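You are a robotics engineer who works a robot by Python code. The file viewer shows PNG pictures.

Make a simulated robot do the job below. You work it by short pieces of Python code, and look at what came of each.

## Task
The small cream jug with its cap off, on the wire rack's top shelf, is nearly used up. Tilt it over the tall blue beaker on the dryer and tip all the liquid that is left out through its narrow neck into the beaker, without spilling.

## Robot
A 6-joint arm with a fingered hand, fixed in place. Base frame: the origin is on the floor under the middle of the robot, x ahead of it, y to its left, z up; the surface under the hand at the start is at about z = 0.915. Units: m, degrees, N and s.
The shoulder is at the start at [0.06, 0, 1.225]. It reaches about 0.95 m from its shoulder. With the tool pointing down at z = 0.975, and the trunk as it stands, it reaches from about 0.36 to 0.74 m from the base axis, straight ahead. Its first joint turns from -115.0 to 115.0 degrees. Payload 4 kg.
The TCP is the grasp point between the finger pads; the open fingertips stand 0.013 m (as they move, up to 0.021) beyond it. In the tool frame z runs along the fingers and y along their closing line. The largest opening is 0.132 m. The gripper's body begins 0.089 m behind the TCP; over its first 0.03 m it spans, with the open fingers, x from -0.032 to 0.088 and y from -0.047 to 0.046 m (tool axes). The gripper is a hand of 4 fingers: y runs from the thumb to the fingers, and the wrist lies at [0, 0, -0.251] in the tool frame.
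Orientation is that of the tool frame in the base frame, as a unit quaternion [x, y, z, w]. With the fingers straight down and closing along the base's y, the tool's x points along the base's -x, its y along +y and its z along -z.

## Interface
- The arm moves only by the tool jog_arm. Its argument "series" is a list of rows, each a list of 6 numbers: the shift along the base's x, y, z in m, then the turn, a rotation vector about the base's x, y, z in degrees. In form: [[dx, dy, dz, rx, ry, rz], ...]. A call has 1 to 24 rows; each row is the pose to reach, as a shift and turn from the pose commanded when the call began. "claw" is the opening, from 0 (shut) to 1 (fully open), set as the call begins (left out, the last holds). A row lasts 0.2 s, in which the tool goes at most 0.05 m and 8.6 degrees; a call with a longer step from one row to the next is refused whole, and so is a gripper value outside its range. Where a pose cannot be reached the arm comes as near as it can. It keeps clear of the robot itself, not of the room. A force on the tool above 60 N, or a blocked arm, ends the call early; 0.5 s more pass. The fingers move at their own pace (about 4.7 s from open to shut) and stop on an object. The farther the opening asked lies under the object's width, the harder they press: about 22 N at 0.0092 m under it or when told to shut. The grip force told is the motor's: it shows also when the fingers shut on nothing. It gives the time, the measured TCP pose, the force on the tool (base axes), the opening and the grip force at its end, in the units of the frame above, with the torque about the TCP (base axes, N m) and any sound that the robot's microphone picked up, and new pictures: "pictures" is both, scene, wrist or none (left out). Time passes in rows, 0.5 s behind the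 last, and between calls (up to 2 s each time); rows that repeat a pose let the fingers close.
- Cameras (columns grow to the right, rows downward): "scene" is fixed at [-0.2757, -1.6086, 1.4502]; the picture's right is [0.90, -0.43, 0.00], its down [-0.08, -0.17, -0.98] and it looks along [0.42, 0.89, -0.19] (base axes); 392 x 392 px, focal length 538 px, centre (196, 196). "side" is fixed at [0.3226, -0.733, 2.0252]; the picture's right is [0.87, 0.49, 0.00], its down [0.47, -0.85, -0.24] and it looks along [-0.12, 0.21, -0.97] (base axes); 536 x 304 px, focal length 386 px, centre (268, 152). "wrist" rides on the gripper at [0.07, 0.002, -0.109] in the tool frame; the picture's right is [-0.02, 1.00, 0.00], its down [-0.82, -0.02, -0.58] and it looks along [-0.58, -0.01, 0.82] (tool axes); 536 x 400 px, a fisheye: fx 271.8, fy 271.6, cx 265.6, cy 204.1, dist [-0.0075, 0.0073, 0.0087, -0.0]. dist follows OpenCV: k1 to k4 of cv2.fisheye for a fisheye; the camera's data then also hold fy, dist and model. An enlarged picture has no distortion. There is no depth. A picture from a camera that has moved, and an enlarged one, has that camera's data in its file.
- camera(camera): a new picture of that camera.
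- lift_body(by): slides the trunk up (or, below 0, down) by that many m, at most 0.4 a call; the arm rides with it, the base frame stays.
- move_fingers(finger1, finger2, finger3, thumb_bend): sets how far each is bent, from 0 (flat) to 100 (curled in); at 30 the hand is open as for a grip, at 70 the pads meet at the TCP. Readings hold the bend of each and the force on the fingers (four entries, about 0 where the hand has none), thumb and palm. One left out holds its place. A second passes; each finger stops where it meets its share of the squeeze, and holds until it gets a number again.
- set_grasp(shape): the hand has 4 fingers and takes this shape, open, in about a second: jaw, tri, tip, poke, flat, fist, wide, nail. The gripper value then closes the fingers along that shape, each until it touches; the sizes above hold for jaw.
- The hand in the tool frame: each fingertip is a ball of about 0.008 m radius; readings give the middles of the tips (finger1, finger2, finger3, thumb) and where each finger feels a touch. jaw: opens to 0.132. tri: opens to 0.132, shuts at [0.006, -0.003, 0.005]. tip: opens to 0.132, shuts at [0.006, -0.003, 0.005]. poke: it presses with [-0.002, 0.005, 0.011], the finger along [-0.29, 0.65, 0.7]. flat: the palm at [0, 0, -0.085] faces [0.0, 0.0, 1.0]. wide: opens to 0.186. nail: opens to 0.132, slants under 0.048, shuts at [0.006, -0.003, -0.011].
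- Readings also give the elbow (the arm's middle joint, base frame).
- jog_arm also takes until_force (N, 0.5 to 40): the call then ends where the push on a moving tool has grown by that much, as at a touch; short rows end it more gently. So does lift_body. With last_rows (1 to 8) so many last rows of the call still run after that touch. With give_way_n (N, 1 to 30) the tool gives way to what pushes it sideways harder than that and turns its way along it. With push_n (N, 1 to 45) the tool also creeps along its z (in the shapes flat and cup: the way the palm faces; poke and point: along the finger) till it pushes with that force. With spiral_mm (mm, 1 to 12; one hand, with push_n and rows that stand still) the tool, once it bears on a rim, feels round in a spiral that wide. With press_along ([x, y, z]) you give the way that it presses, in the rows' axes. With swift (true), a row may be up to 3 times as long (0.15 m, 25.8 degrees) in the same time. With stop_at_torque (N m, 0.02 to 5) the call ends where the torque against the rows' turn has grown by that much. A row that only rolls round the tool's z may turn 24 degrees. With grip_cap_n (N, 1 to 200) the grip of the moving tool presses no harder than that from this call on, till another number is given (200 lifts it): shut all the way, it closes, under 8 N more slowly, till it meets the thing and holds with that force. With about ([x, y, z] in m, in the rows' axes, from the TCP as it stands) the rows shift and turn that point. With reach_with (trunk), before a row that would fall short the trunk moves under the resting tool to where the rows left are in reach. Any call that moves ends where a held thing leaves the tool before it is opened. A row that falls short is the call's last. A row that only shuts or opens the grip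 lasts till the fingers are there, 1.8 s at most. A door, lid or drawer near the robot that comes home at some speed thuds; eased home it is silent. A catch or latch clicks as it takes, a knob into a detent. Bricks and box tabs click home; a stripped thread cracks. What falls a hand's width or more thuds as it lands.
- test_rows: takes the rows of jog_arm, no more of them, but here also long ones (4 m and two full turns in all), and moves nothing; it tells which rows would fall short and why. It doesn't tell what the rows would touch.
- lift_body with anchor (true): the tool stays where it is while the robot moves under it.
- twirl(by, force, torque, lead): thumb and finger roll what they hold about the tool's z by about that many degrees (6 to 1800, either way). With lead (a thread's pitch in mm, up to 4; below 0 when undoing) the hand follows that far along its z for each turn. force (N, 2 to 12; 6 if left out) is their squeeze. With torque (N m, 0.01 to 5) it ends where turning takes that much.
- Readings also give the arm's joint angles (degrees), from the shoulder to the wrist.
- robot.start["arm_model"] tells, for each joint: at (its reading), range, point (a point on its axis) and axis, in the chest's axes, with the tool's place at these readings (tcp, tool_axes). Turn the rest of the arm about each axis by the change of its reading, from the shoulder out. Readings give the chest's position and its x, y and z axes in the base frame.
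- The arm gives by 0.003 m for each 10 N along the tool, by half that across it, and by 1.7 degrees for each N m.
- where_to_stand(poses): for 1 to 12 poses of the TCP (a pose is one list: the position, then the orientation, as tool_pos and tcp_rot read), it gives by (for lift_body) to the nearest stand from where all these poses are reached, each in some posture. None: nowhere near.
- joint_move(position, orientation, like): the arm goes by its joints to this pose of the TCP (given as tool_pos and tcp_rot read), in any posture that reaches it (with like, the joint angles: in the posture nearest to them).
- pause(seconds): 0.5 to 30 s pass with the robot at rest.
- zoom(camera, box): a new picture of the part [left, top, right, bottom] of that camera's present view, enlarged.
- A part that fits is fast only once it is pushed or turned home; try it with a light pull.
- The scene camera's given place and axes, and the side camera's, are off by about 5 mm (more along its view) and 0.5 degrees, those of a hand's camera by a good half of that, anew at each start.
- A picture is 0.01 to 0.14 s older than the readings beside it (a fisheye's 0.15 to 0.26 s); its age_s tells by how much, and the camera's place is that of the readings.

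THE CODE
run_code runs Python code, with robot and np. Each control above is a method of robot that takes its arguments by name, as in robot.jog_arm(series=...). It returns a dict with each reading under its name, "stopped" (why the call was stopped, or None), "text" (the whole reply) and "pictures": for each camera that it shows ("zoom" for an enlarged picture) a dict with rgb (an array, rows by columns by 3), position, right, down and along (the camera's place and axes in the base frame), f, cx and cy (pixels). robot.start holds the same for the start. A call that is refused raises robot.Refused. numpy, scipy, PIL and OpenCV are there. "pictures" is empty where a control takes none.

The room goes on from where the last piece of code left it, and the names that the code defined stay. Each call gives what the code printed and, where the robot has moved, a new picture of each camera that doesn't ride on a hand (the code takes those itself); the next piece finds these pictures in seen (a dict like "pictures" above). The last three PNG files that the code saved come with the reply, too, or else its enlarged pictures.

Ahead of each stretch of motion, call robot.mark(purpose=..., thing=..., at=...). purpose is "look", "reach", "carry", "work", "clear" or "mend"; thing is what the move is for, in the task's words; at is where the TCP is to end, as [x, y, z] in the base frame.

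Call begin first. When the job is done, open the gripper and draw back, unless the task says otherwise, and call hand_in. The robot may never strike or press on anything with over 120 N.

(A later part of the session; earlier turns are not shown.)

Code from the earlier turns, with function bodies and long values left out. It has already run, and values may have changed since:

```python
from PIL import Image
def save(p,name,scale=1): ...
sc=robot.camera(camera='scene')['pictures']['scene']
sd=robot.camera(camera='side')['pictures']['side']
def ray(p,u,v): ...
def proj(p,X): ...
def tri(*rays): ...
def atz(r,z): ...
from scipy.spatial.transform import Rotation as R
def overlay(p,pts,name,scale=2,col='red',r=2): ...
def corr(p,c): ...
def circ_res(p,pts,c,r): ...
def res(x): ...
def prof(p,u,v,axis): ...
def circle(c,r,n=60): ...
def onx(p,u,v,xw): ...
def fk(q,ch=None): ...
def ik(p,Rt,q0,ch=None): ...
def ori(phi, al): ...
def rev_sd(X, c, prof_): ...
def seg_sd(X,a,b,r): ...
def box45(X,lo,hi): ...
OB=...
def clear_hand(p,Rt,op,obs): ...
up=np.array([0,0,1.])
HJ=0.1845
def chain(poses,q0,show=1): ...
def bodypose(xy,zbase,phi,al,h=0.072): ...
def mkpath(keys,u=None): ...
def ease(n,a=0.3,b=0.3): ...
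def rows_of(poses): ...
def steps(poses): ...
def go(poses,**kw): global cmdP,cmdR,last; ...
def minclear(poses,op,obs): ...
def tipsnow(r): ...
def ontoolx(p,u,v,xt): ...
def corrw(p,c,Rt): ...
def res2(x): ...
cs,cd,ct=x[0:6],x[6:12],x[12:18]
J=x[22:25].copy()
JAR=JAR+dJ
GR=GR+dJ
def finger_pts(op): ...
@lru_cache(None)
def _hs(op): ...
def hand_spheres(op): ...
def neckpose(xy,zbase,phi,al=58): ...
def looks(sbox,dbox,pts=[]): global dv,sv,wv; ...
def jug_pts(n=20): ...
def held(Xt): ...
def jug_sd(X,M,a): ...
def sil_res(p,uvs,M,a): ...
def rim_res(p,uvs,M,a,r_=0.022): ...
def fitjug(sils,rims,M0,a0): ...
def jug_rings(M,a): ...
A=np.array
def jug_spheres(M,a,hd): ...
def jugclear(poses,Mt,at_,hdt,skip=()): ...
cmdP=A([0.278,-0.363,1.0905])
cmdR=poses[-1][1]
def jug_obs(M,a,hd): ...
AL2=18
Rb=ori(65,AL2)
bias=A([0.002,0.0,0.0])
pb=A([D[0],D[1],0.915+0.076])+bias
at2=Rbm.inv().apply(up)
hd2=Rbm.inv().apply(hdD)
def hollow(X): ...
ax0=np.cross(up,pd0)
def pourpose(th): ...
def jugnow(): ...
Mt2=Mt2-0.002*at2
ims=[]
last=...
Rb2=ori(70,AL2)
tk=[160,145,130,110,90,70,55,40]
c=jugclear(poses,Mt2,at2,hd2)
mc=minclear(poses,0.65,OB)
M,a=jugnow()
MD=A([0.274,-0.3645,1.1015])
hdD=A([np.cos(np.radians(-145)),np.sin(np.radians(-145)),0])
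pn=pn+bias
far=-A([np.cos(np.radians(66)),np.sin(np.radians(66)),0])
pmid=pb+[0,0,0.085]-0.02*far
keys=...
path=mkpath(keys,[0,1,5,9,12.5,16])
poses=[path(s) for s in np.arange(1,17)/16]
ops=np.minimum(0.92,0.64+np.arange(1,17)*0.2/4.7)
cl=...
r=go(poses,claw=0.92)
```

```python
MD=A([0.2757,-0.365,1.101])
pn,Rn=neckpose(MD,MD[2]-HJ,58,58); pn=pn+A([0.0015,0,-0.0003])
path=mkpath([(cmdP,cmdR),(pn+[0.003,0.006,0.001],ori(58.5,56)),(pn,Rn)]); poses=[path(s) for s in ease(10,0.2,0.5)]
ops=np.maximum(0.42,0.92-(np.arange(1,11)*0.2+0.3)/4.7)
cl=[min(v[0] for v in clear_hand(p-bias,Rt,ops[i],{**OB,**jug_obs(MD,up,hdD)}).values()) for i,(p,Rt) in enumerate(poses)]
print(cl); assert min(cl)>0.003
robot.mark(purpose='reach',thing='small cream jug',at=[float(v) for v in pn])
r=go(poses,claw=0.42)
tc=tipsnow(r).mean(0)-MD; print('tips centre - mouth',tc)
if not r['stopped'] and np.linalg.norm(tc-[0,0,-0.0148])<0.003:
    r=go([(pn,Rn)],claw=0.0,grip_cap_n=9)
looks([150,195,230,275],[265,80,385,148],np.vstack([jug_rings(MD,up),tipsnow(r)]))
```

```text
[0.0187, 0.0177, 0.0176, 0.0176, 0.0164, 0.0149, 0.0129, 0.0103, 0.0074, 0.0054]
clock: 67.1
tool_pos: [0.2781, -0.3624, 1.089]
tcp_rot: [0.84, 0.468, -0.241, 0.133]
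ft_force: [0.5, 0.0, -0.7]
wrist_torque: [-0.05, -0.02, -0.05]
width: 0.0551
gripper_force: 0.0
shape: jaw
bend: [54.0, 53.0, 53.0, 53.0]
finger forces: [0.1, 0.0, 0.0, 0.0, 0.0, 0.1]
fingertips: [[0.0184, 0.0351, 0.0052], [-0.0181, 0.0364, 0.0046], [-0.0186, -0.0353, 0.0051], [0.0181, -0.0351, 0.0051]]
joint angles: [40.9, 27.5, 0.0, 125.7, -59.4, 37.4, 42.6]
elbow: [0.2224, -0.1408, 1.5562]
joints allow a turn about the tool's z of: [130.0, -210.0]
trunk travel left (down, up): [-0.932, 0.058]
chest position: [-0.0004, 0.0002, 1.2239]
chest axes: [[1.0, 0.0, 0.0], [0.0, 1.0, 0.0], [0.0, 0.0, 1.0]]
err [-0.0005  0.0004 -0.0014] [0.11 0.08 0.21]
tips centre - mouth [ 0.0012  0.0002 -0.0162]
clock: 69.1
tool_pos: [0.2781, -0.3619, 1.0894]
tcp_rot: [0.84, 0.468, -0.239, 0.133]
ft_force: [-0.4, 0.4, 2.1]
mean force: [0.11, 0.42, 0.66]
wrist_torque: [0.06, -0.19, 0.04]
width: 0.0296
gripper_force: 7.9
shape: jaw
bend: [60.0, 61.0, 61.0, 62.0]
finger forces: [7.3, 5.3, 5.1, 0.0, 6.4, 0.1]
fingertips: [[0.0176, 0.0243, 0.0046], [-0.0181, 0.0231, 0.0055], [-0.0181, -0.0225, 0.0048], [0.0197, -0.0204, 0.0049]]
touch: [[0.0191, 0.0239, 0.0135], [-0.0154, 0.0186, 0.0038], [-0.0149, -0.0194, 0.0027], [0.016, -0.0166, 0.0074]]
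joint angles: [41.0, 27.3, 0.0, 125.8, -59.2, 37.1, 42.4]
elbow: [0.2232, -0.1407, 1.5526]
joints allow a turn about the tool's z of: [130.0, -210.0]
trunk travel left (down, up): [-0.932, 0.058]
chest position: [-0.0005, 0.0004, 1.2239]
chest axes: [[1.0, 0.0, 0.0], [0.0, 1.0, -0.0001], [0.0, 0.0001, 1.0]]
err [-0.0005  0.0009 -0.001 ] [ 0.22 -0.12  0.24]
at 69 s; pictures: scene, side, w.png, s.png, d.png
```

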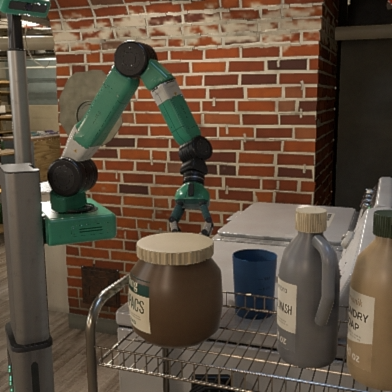

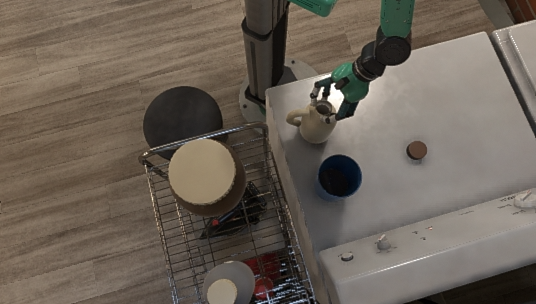

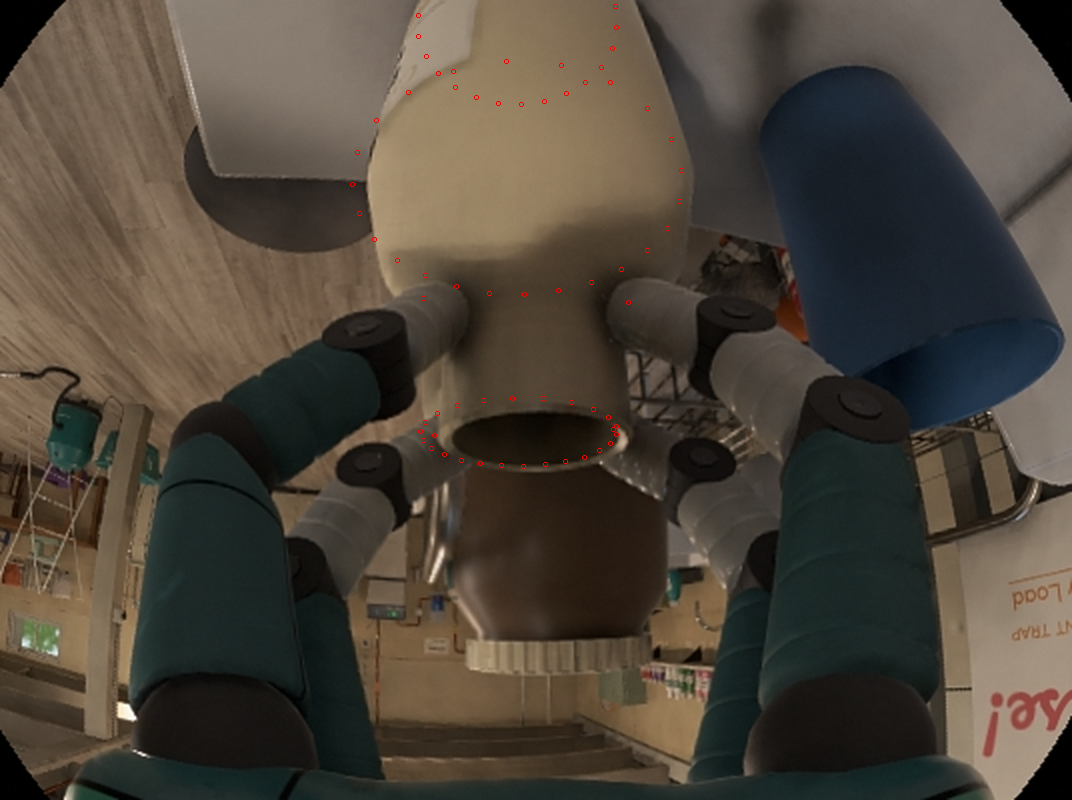

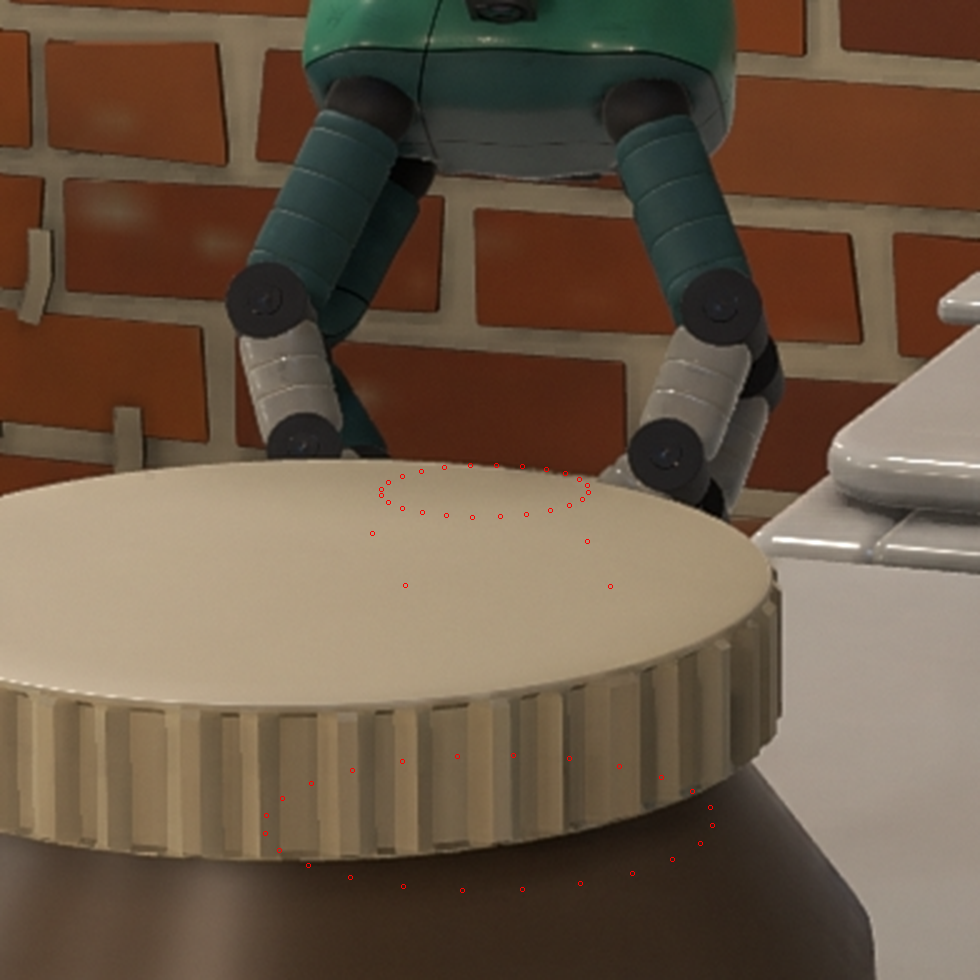

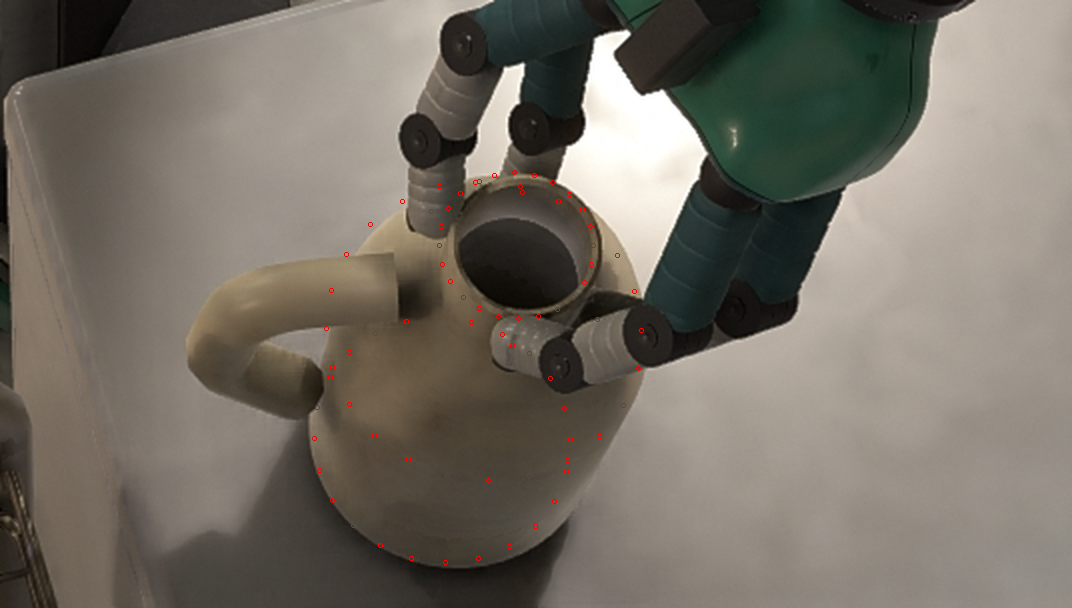

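```python
Pm=np.array(last['tool_pos']);Rm=R.from_quat(last['tcp_rot'])
Mt=Rm.inv().apply(MD+[0.0015,0,0]-Pm); hdt=Rm.inv().apply([np.cos(np.radians(-149)),np.sin(np.radians(-149)),0])
hyp=[A([-np.cos(np.radians(t)),0,-np.sin(np.radians(t))]) for t in (58,64,72)]
keys=[(cmdP,cmdR),(A([0.279,-0.362,1.18]),ori(60,62)),(A([0.280,-0.385,1.27]),ori(64,64)),(A([0.288,-0.50,1.32]),ori(72,64)),(A([0.290,-0.635,1.275]),ori(80,63)),(A([0.277,-0.695,1.215]),ori(84,63))]
path=mkpath(keys); poses=[path(s) for s in ease(19,0.35,0.3)]
cm=np.min([jugclear(poses,Mt,h,hdt)[1:].min(0) for h in hyp],0); print(dict(zip(OB,(cm*1000).round(0))),steps(poses),minclear(poses,0.22,OB))
Q=chain(poses,[41,27,126,-59,37,42],0); print(Q[-1])
assert cm.min()>0.005 and steps(poses)[0]<0.05
robot.mark(purpose='carry',thing='small cream jug',at=[0.2,-0.782,1.159])
r=go(poses)
Pm=np.array(last['tool_pos']);Rm=R.from_quat(last['tcp_rot'])
looks([180,195,330,345],[165,175,335,271],jug_rings(Pm+Rm.apply(Mt),Rm.apply(hyp[1])))
```

```text
{'jar': np.float64(29.0), 'grey': np.float64(24.0), 'beaker': np.float64(59.0), 'hoop': np.float64(32.0), 'rail': np.float64(37.0), 'dryer': np.float64(10.0), 'console': np.float64(109.0), 'cap': np.float64(225.0)} (np.float64(0.0477), np.float64(2.86)) {'jar': (0.0589, 'f1-1_1', 18)}
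[ 68.4826  50.061   48.2514 -14.2903  58.1824 -57.4632]
clock: 73.8
tool_pos: [0.2761, -0.6949, 1.2124]
tcp_rot: [0.724, 0.65, -0.172, 0.156]
ft_force: [1.2, -0.2, -1.1]
wrist_torque: [0.02, -0.03, -0.04]
width: 0.0282
gripper_force: 8.6
shape: jaw
bend: [62.0, 61.0, 63.0, 62.0]
finger forces: [8.8, 7.4, 6.6, 0.0, 9.0, 0.1]
fingertips: [[0.0171, 0.0212, 0.0045], [-0.0182, 0.0221, 0.0052], [-0.0179, -0.0213, 0.0036], [0.0182, -0.0193, 0.0054]]
touch: [[0.0137, 0.0193, 0.0111], [-0.0164, 0.0178, 0.0025], [-0.0145, -0.0163, 0.0035], [0.0158, -0.017, 0.0065]]
joint angles: [68.7, 50.0, 0.0, 48.9, -14.1, 57.6, -57.4]
elbow: [0.1735, -0.3004, 1.4468]
joints allow a turn about the tool's z of: [230.0, -110.0]
trunk travel left (down, up): [-0.932, 0.058]
chest position: [-0.0003, -0.0001, 1.2239]
chest axes: [[1.0, 0.0, -0.0001], [0.0, 1.0, 0.0002], [0.0001, -0.0002, 1.0]]
err [-0.0009  0.0001 -0.0026] [ 0.14 -0.15 -0.13]
at 75 s; pictures: scene, side, w.png, s.png, d.png
```

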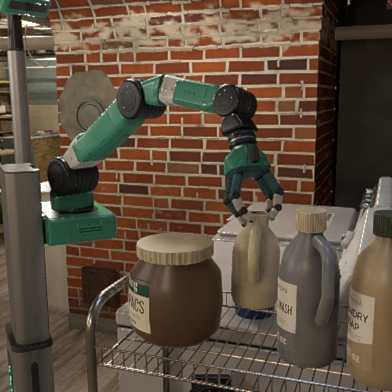

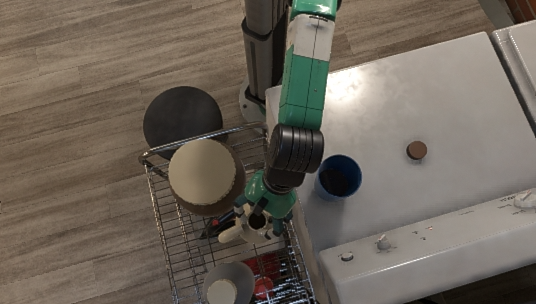

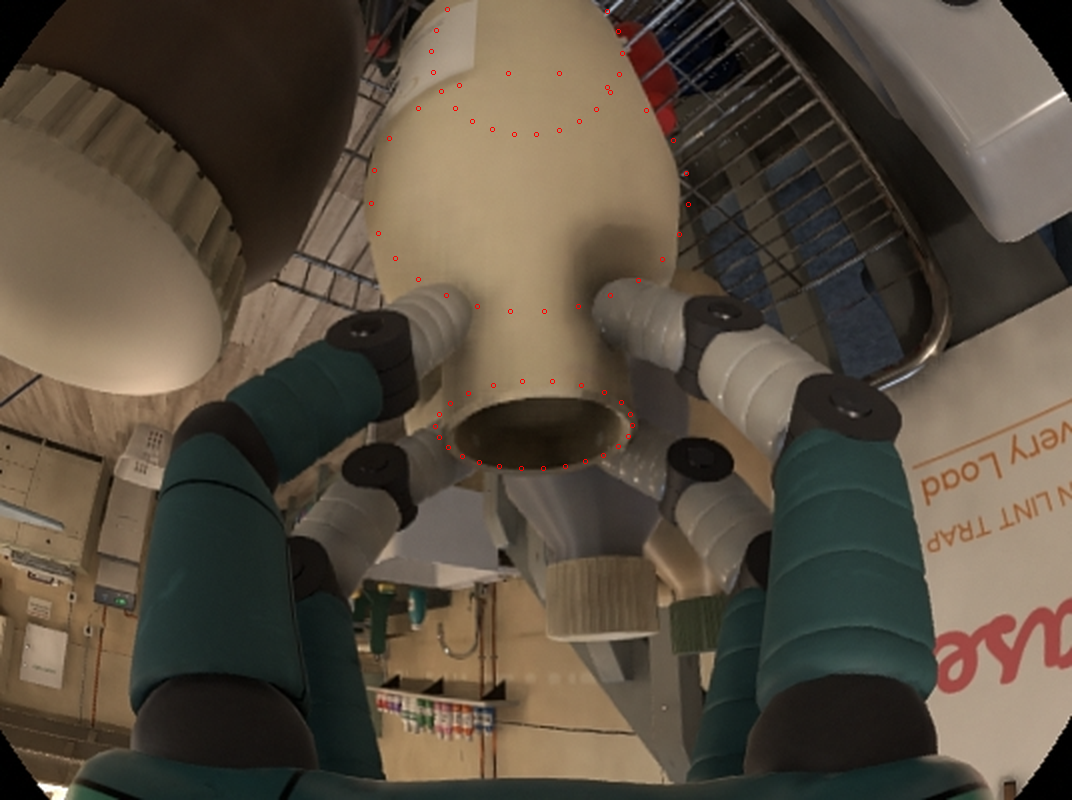

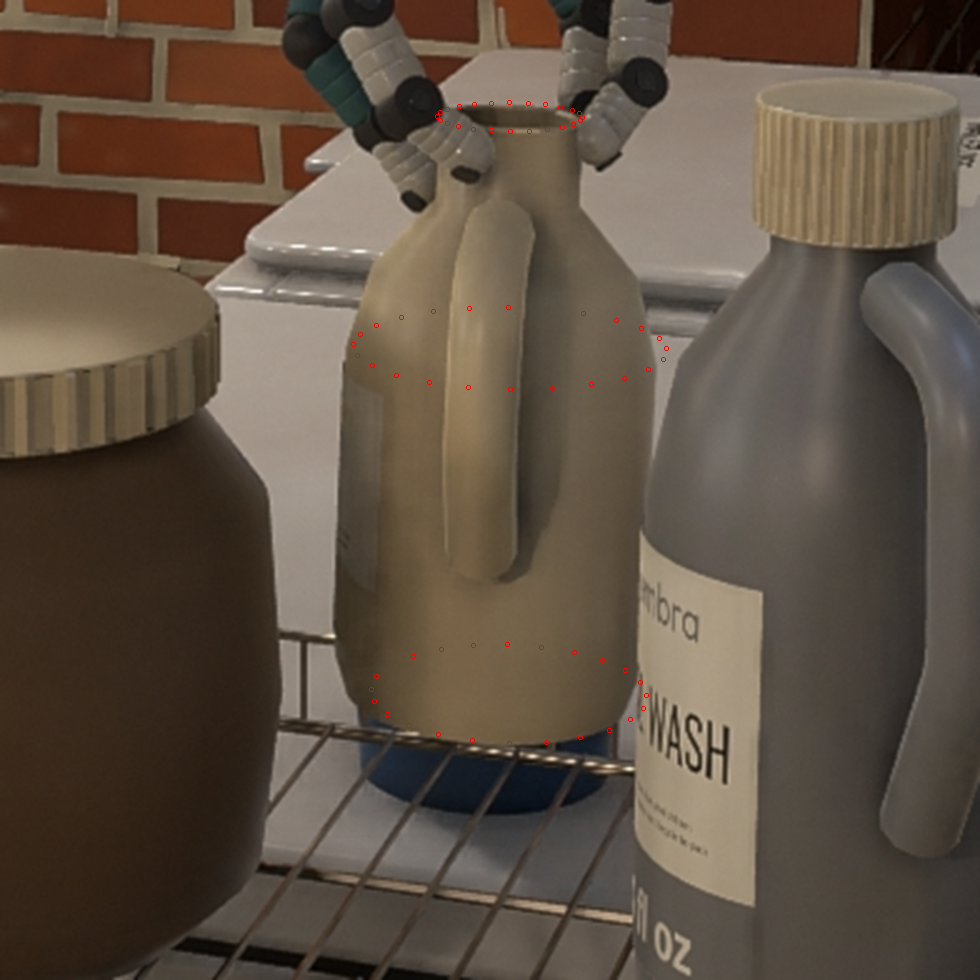

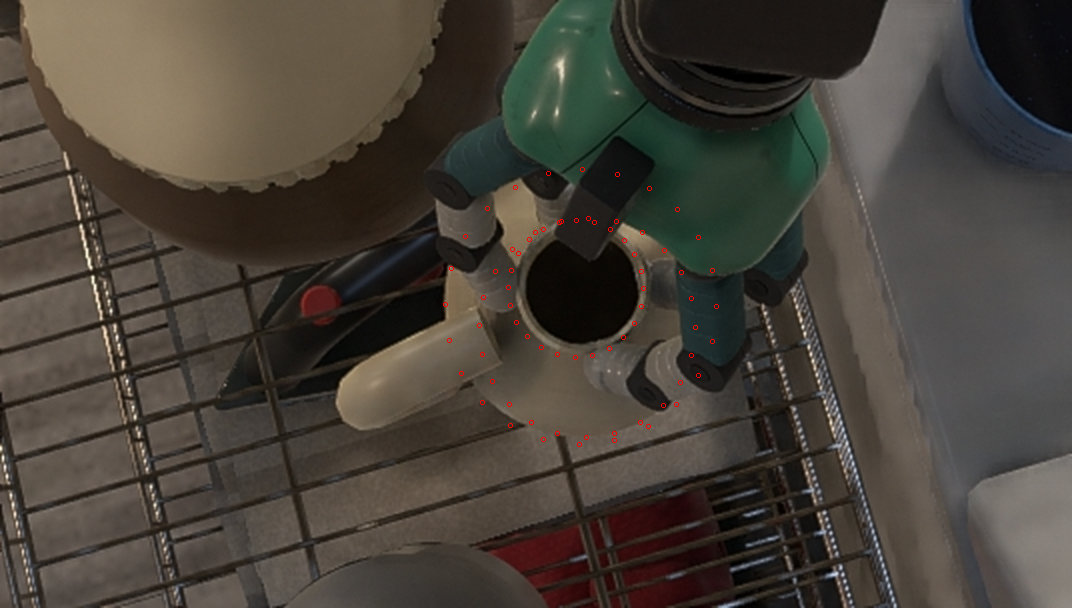

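```python
M,a=fitjug([(sv,A([[580,170],[579,203],[637,277],[656,365],[650,470],[437,198],[376,265],[346,345],[339,480],[333,630],[490,746]])/2.5),
            (dv,A([[444,295],[490,403],[540,431],[590,436],[640,424]])/2),(wv,A([[364,205],[679,205],[625,50],[396,75]])/2)],
           [(wv,A([[441,430],[634,427],[540,388],[540,472]])/2),(dv,A([[516,288],[582,353],[648,288]])/2),(sv,A([[515,105],[520,134]])/2.5)],Pm+Rm.apply(Mt),up)
Mt=Rm.inv().apply(M-Pm); at_=Rm.inv().apply(a); print(M,a,Mt,at_,np.degrees(np.arctan2(-at_[2],-at_[0])))
hp=atz(ray(dv,368/2,395/2),M[2]-0.052); hdw=hp-(M-0.052*a); print('handle az',np.degrees(np.arctan2(hdw[1],hdw[0]))); hdt=Rm.inv().apply(hdw)
print('jar/grey now',tri(ray(corr(sc,cs),526/3,727/3),ray(corr(sd,cd),606/3,514/3))[0],JAR,GR)
def jugpose(xy,dz,phi,lean=0):
    R_=ori(phi,63); aa=R_.apply(at_); R_=R.from_rotvec(np.cross(aa,up))*R_
    R_=R.from_rotvec(ori(phi,63).apply([0,1,0])*np.radians(-lean))*R_
    Mw=A([xy[0],xy[1],J[2]+dz])+0.12*(R_.apply(at_)-up)
    return Mw-R_.apply(Mt)+A([0.0012,0,0.001]),R_
END=A([0.2125,-0.7715])
keys=[(cmdP,cmdR),jugpose((0.250,-0.731),0.042,88),jugpose((0.222,-0.7615),0.025,94,0.5),jugpose(END,0.008,98,1)]
path=mkpath(keys); poses=[path(s) for s in ease(12,0.25,0.5)]
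off=[(p-[0.0012,0,0.001],Rt) for p,Rt in poses]
print((jugclear(off,Mt,at_,hdt)[:,[0,1,4]]*1000).round(0).T,minclear(poses+[jugpose(END,0,98,1)],0.5,OB),steps(poses))
chain(poses+[jugpose(END,0,98,1)],[68,50,49,-14,58,-57],2); print(poses[-1][1].apply(at_),poses[-1][1].apply([0,0,1]))
print(robot.test_rows(series=rows_of(poses+[jugpose(END,-0.002,98,1)]))['text'])
```

```text
res mm [-0.6 -0.6 -0.3 -0.5 -0.5 -1.1 -1.3 -0.2  0.3  0.2  0.9 -0.4 -0.5 -0.5 -0.5  0.5 -0.4 -0.2 -0.9 -1.3  0.1  0.1  2.4 -1.4  1.1  1.5 -0.   0.2 -0.8]
[ 0.2777 -0.6984  1.2232] [0.0434 0.0024 0.9991] [-0.0078  0.002  -0.0082] [-0.4448  0.0451 -0.8945] 63.557866729482214
handle az -125.80267624990502
jar/grey now [ 0.1126 -0.6617  1.174 ] [ 0.1123 -0.6613  1.1736] [ 0.2901 -0.8504  1.2579]
[[ 22.  21.  19.  16.  13.  11.   9.   9.   9.   9.   9.   9.]
 [ 40.  38.  34.  28.  21.  15.  11.  10.   9.   8.   8.   8.]
 [ 50.  55.  62.  72.  83.  97. 109. 117. 123. 127. 129. 130.]] {'jar': (0.0046, 'f1-1_1', 12), 'grey': (0.0226, 'f-11_2', 12)} (np.float64(0.0154), np.float64(1.97))
0 [ 0.276 -0.697  1.214] [ 69.  50.  48. -14.  58. -58.]  
2 [ 0.264 -0.712  1.209] [ 71.  52.  45. -10.  58. -63.]  
4 [ 0.245 -0.733  1.199] [ 74.  56.  39.  -6.  59. -70.]  
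6 [ 0.227 -0.752  1.189] [ 77.  60.  32.  -3.  61. -78.]  
8 [ 0.216 -0.762  1.177] [ 78.  62.  30.  -0.  61. -83.]  
10 [ 0.212 -0.766  1.168] [ 79.  63.  30.   1.  60. -86.]  
12 [ 0.211 -0.766  1.159] [ 79.  63.  32.   1.  58. -87.]  
[-0.0024  0.0173  0.9998] [ 0.1041 -0.4508 -0.8866]
every row is in reach
fingertips at the last pose, as now bent (base frame): [[0.23, -0.75, 1.146], [0.235, -0.782, 1.161], [0.192, -0.787, 1.16], [0.189, -0.756, 1.143]]
at 77 s; pictures: scene, side
```

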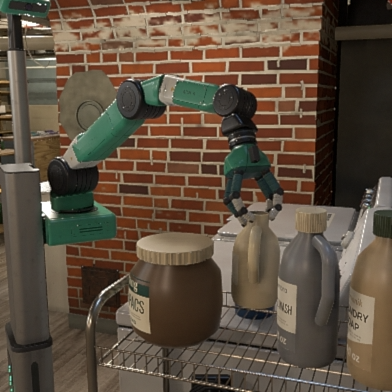

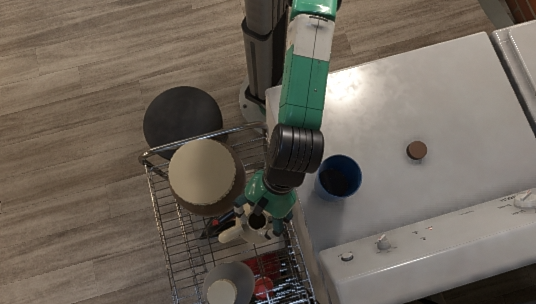

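```python
END=A([0.2045,-0.7800]); PH=102; LE=2.0
keys=[(cmdP,cmdR),jugpose((0.250,-0.731),0.042,88),jugpose((0.219,-0.7648),0.023,96,1),jugpose(END,0.007,PH,LE)]
path=mkpath(keys); poses=[path(s) for s in ease(13,0.25,0.45)]+[jugpose(END,dz,PH,LE) for dz in (0.0045,0.002,0.0005)]
off=[(p-[0.0012,0,0.001],Rt) for p,Rt in poses]
c=jugclear(off,Mt,at_,hdt); print((c[:,:2]*1000).round(0).T,minclear(off[-1:],0.45,OB),steps(poses))
Q=chain(poses,[68,50,49,-14,58,-57],0); print(Q[:,2].round(0))
t=robot.test_rows(series=rows_of(poses))['text']
assert c.min()>0.006 and Q[:,2].min()>21 and t.startswith('every row')
robot.mark(purpose='carry',thing='small cream jug',at=[float(v) for v in poses[-1][0]])
r=go(poses)
Pm=np.array(last['tool_pos']);Rm=R.from_quat(last['tcp_rot']); M=Pm+Rm.apply(Mt); a=Rm.apply(at_); print(M,a)
looks([175,215,325,365],[140,200,272,275],jug_rings(M,a))
```

```text
[[22. 21. 19. 16. 14. 11.  9.  9.  9.  9.  9. 10. 10. 10.  9.  9.]
 [41. 38. 35. 30. 22. 16. 12.  9.  8.  8.  7.  7.  7.  7.  7.  7.]] {'jar': (0.0094, 'f1-1_1', 0), 'grey': (0.0251, 'f-11_2', 0)} (np.float64(0.0144), np.float64(2.52))
[48. 47. 45. 42. 40. 38. 35. 32. 31. 30. 29. 29. 29. 30. 30. 31.]
clock: 80.3
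tool_pos: [0.201, -0.774, 1.1611]
tcp_rot: [0.613, 0.751, -0.136, 0.206]
ft_force: [1.7, -1.1, 4.4]
wrist_torque: [0.06, -0.04, -0.02]
width: 0.0286
gripper_force: 9.1
shape: jaw
bend: [62.0, 61.0, 63.0, 62.0]
finger forces: [9.2, 8.4, 6.9, 0.0, 9.4, 0.1]
fingertips: [[0.0171, 0.0212, 0.0045], [-0.0182, 0.0221, 0.0052], [-0.0181, -0.0197, 0.0058], [0.0182, -0.0193, 0.0054]]
touch: [[0.013, 0.0189, 0.0107], [-0.0155, 0.0182, 0.0025], [-0.0144, -0.0157, 0.0035], [0.0163, -0.016, 0.006]]
joint angles: [80.8, 63.0, 0.0, 31.7, 4.5, 57.0, -93.7]
elbow: [0.1204, -0.3616, 1.3681]
joints allow a turn about the tool's z of: [260.0, -70.0]
trunk travel left (down, up): [-0.932, 0.058]
chest position: [-0.0005, 0.0005, 1.224]
chest axes: [[1.0, 0.0, 0.0001], [0.0, 1.0, -0.0003], [-0.0001, 0.0003, 1.0]]
err [-0.0018 -0.0007  0.0014] [ 0.03 -0.18  0.18]
[ 0.2031 -0.7766  1.1721] [-0.0104  0.0335  0.9994]
at 81 s; pictures: scene, side, w.png, s.png, d.png
```

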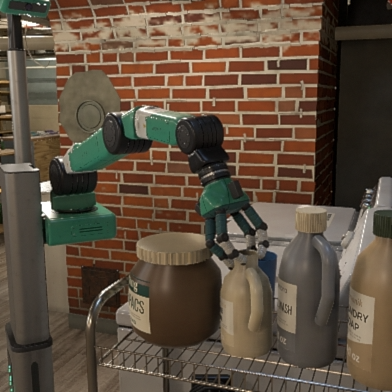

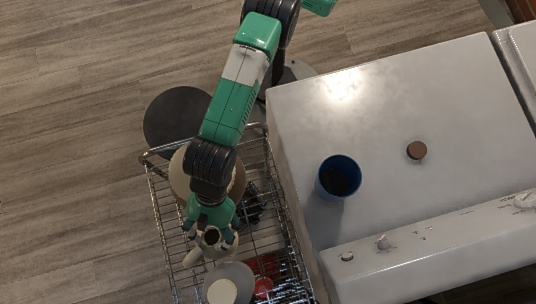

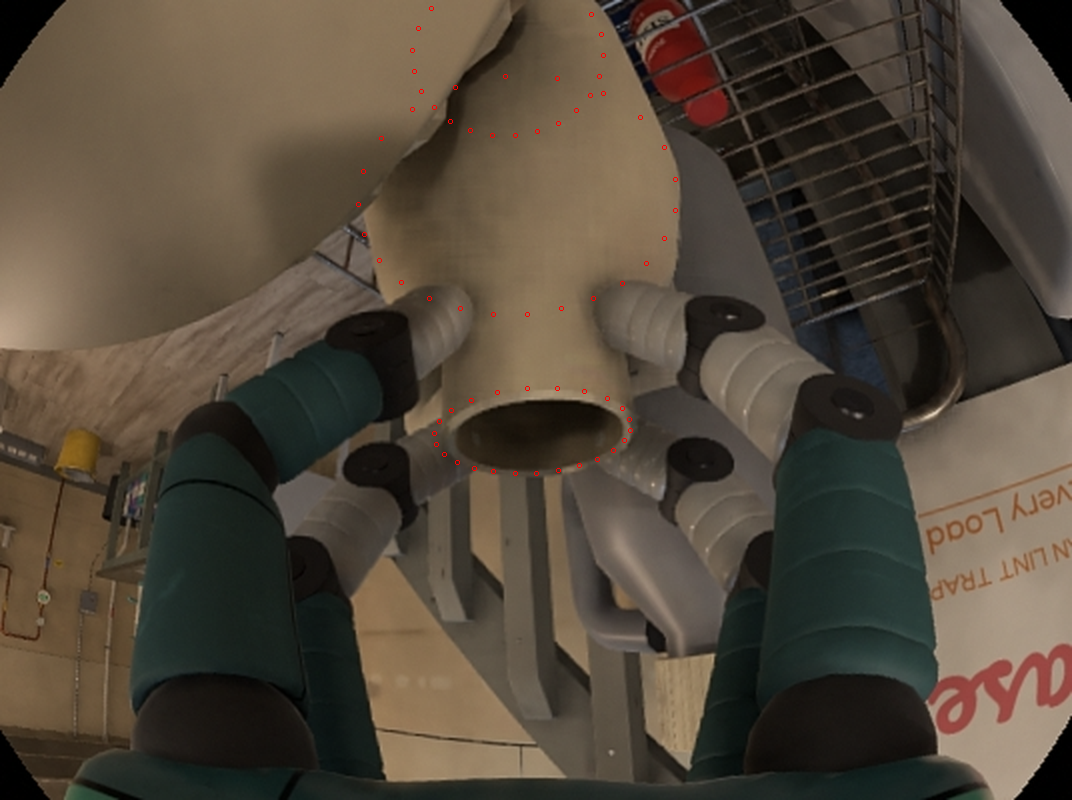

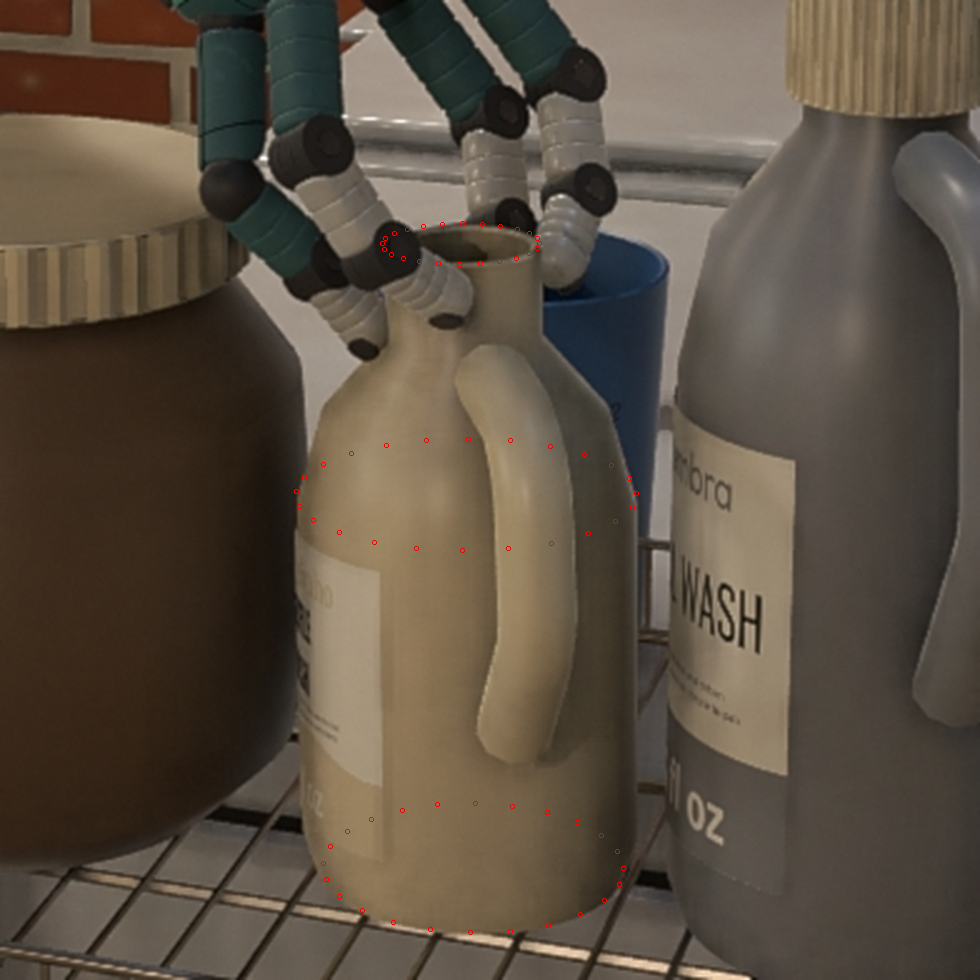

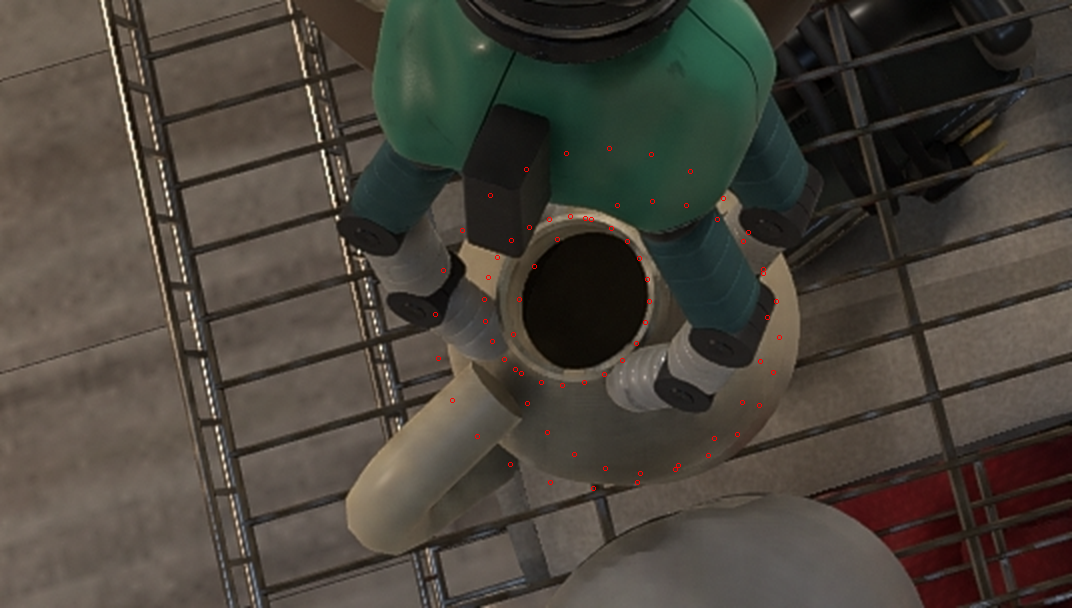

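```python
pe=A([0.20,-0.63,1.33])
keys=[(cmdP,cmdR),(cmdP+[0.001,-0.002,0.001],cmdR),(cmdP+[0.0,0.010,0.035],cmdR),(cmdP+[0,0.05,0.10],cmdR),(pe,cmdR)]
path=mkpath(keys,[0,6,10,13.5,18]); ss=np.r_[np.arange(1,15),15,16,16.8,17.4,17.8,18]/18; poses=[path(s) for s in ss]
ops=np.minimum(0.47,0.215+np.arange(1,21)*0.2/4.7)
ME=A([0.206,-0.781,J[2]])
print([min(v[0] for v in clear_hand(p,Rt,ops[i],{**OB,**jug_obs(ME,up,[-0.3,-0.95,0])}).values()) for i,(p,Rt) in enumerate(poses)],steps(poses))
Q=chain(poses,[81,63,31,4,57,-93],0); print(Q[:,2].round(0)); assert Q[:,2].min()>20
robot.mark(purpose='clear',thing='small cream jug',at=[float(v) for v in pe])
r=go(poses,claw=0.47)
a1=robot.zoom(camera='scene',box=[120,170,342,392])['pictures']['zoom']; save(a1,'e1.png',2.5)
a2_=robot.zoom(camera='side',box=[245,85,455,240])['pictures']['zoom']; save(a2_,'e2.png',2)
n1=robot.camera(camera='scene')['pictures']['scene']; n2=robot.camera(camera='side')['pictures']['side']
df=lambda p,q:np.clip(np.abs(np.asarray(p['rgb'],float)-np.asarray(q['rgb'],float))*3,0,255).astype(np.uint8)
im=np.zeros((392,928,3),np.uint8); im[:,:392]=df(n1,sc); im[:304,392:]=df(n2,sd); Image.fromarray(im).resize((1392,588)).save('e3.png')
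```

```text
[-0.004, -0.0013, 0.0014, 0.0046, 0.0072, 0.0097, 0.0095, 0.0111, 0.0159, 0.0209, 0.0268, 0.037, 0.0542, 0.0714, 0.0879, 0.1038, 0.1159, 0.1248, 0.1305, 0.1333] (np.float64(0.0258), np.float64(0.0))
[30. 29. 29. 28. 28. 28. 28. 29. 30. 31. 34. 37. 42. 46. 51. 56. 60. 64. 66. 67.]
clock: 86.6
tool_pos: [0.2008, -0.6294, 1.3303]
tcp_rot: [0.613, 0.75, -0.137, 0.205]
ft_force: [-0.1, -0.4, -0.3]
wrist_torque: [-0.01, 0.0, -0.02]
width: 0.0624
gripper_force: 0.2
shape: jaw
bend: [51.0, 51.0, 51.0, 51.0]
finger forces: [0.0, 0.0, 0.1, 0.0, 0.1, 0.0]
fingertips: [[0.0181, 0.039, 0.0051], [-0.0178, 0.0382, 0.0046], [-0.0176, -0.0392, 0.0044], [0.0187, -0.0386, 0.0054]]
joint angles: [78.5, 29.2, 0.0, 67.4, 3.2, 54.9, -91.1]
elbow: [0.1031, -0.2187, 1.5464]
joints allow a turn about the tool's z of: [260.0, -80.0]
trunk travel left (down, up): [-0.932, 0.058]
chest position: [-0.0005, 0.0004, 1.2239]
chest axes: [[1.0, 0.0, 0.0001], [0.0, 1.0, -0.0002], [-0.0001, 0.0002, 1.0]]
err [0.0008 0.0006 0.0003] [ 0.   -0.04  0.07]
at 87 s; pictures: scene, side, e1.png, e2.png, e3.png
```

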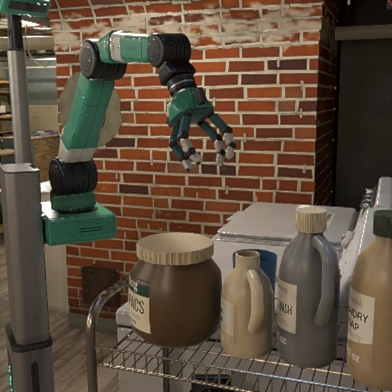

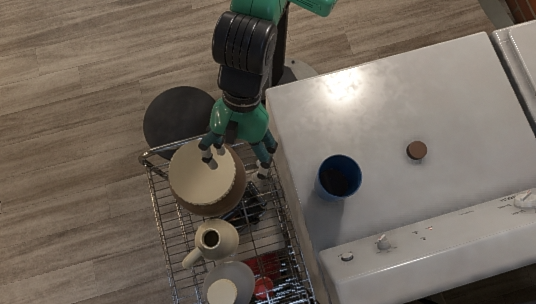

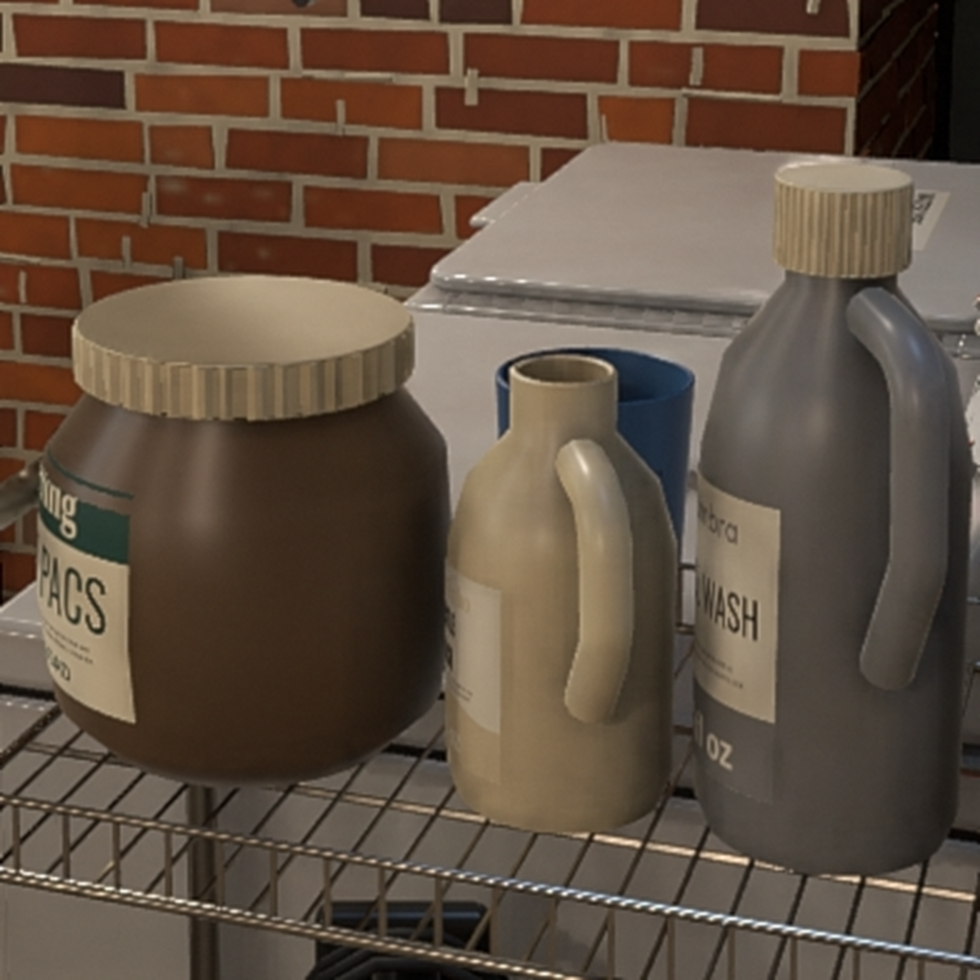

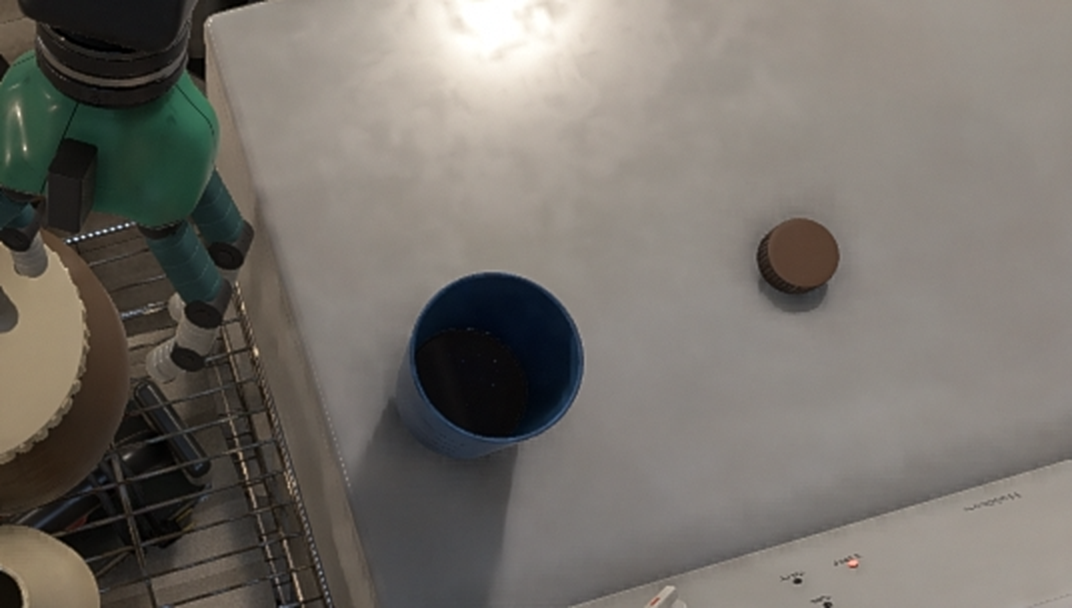

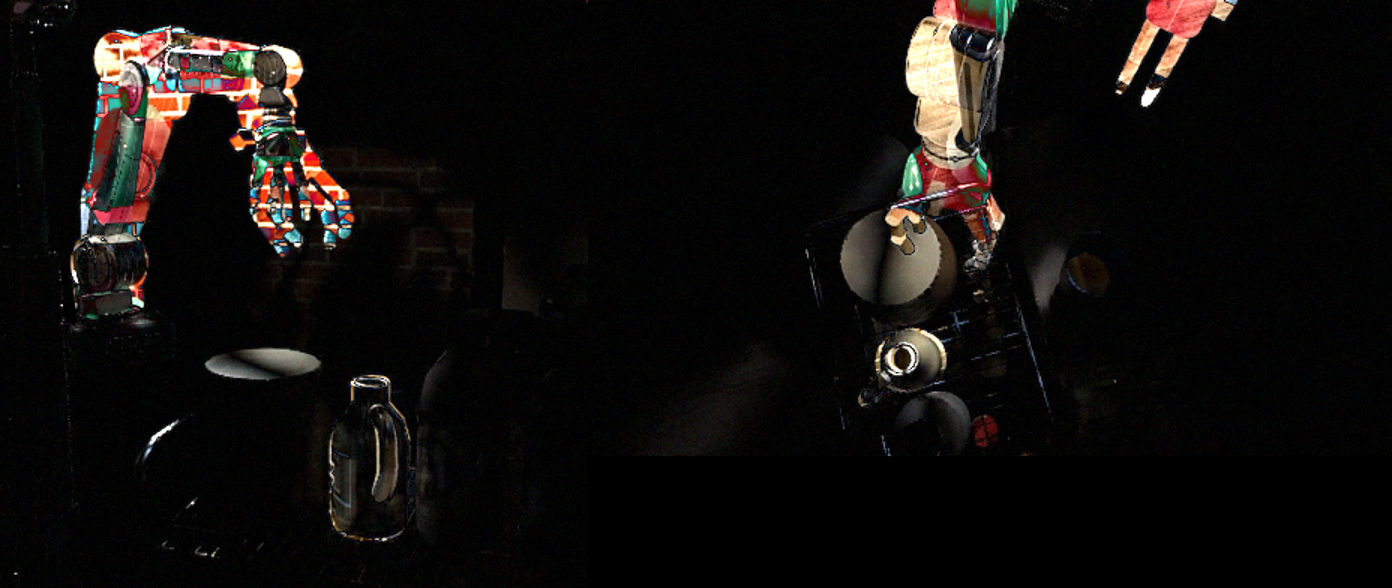

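Request:
hand_in()

```text
Handed in.
```

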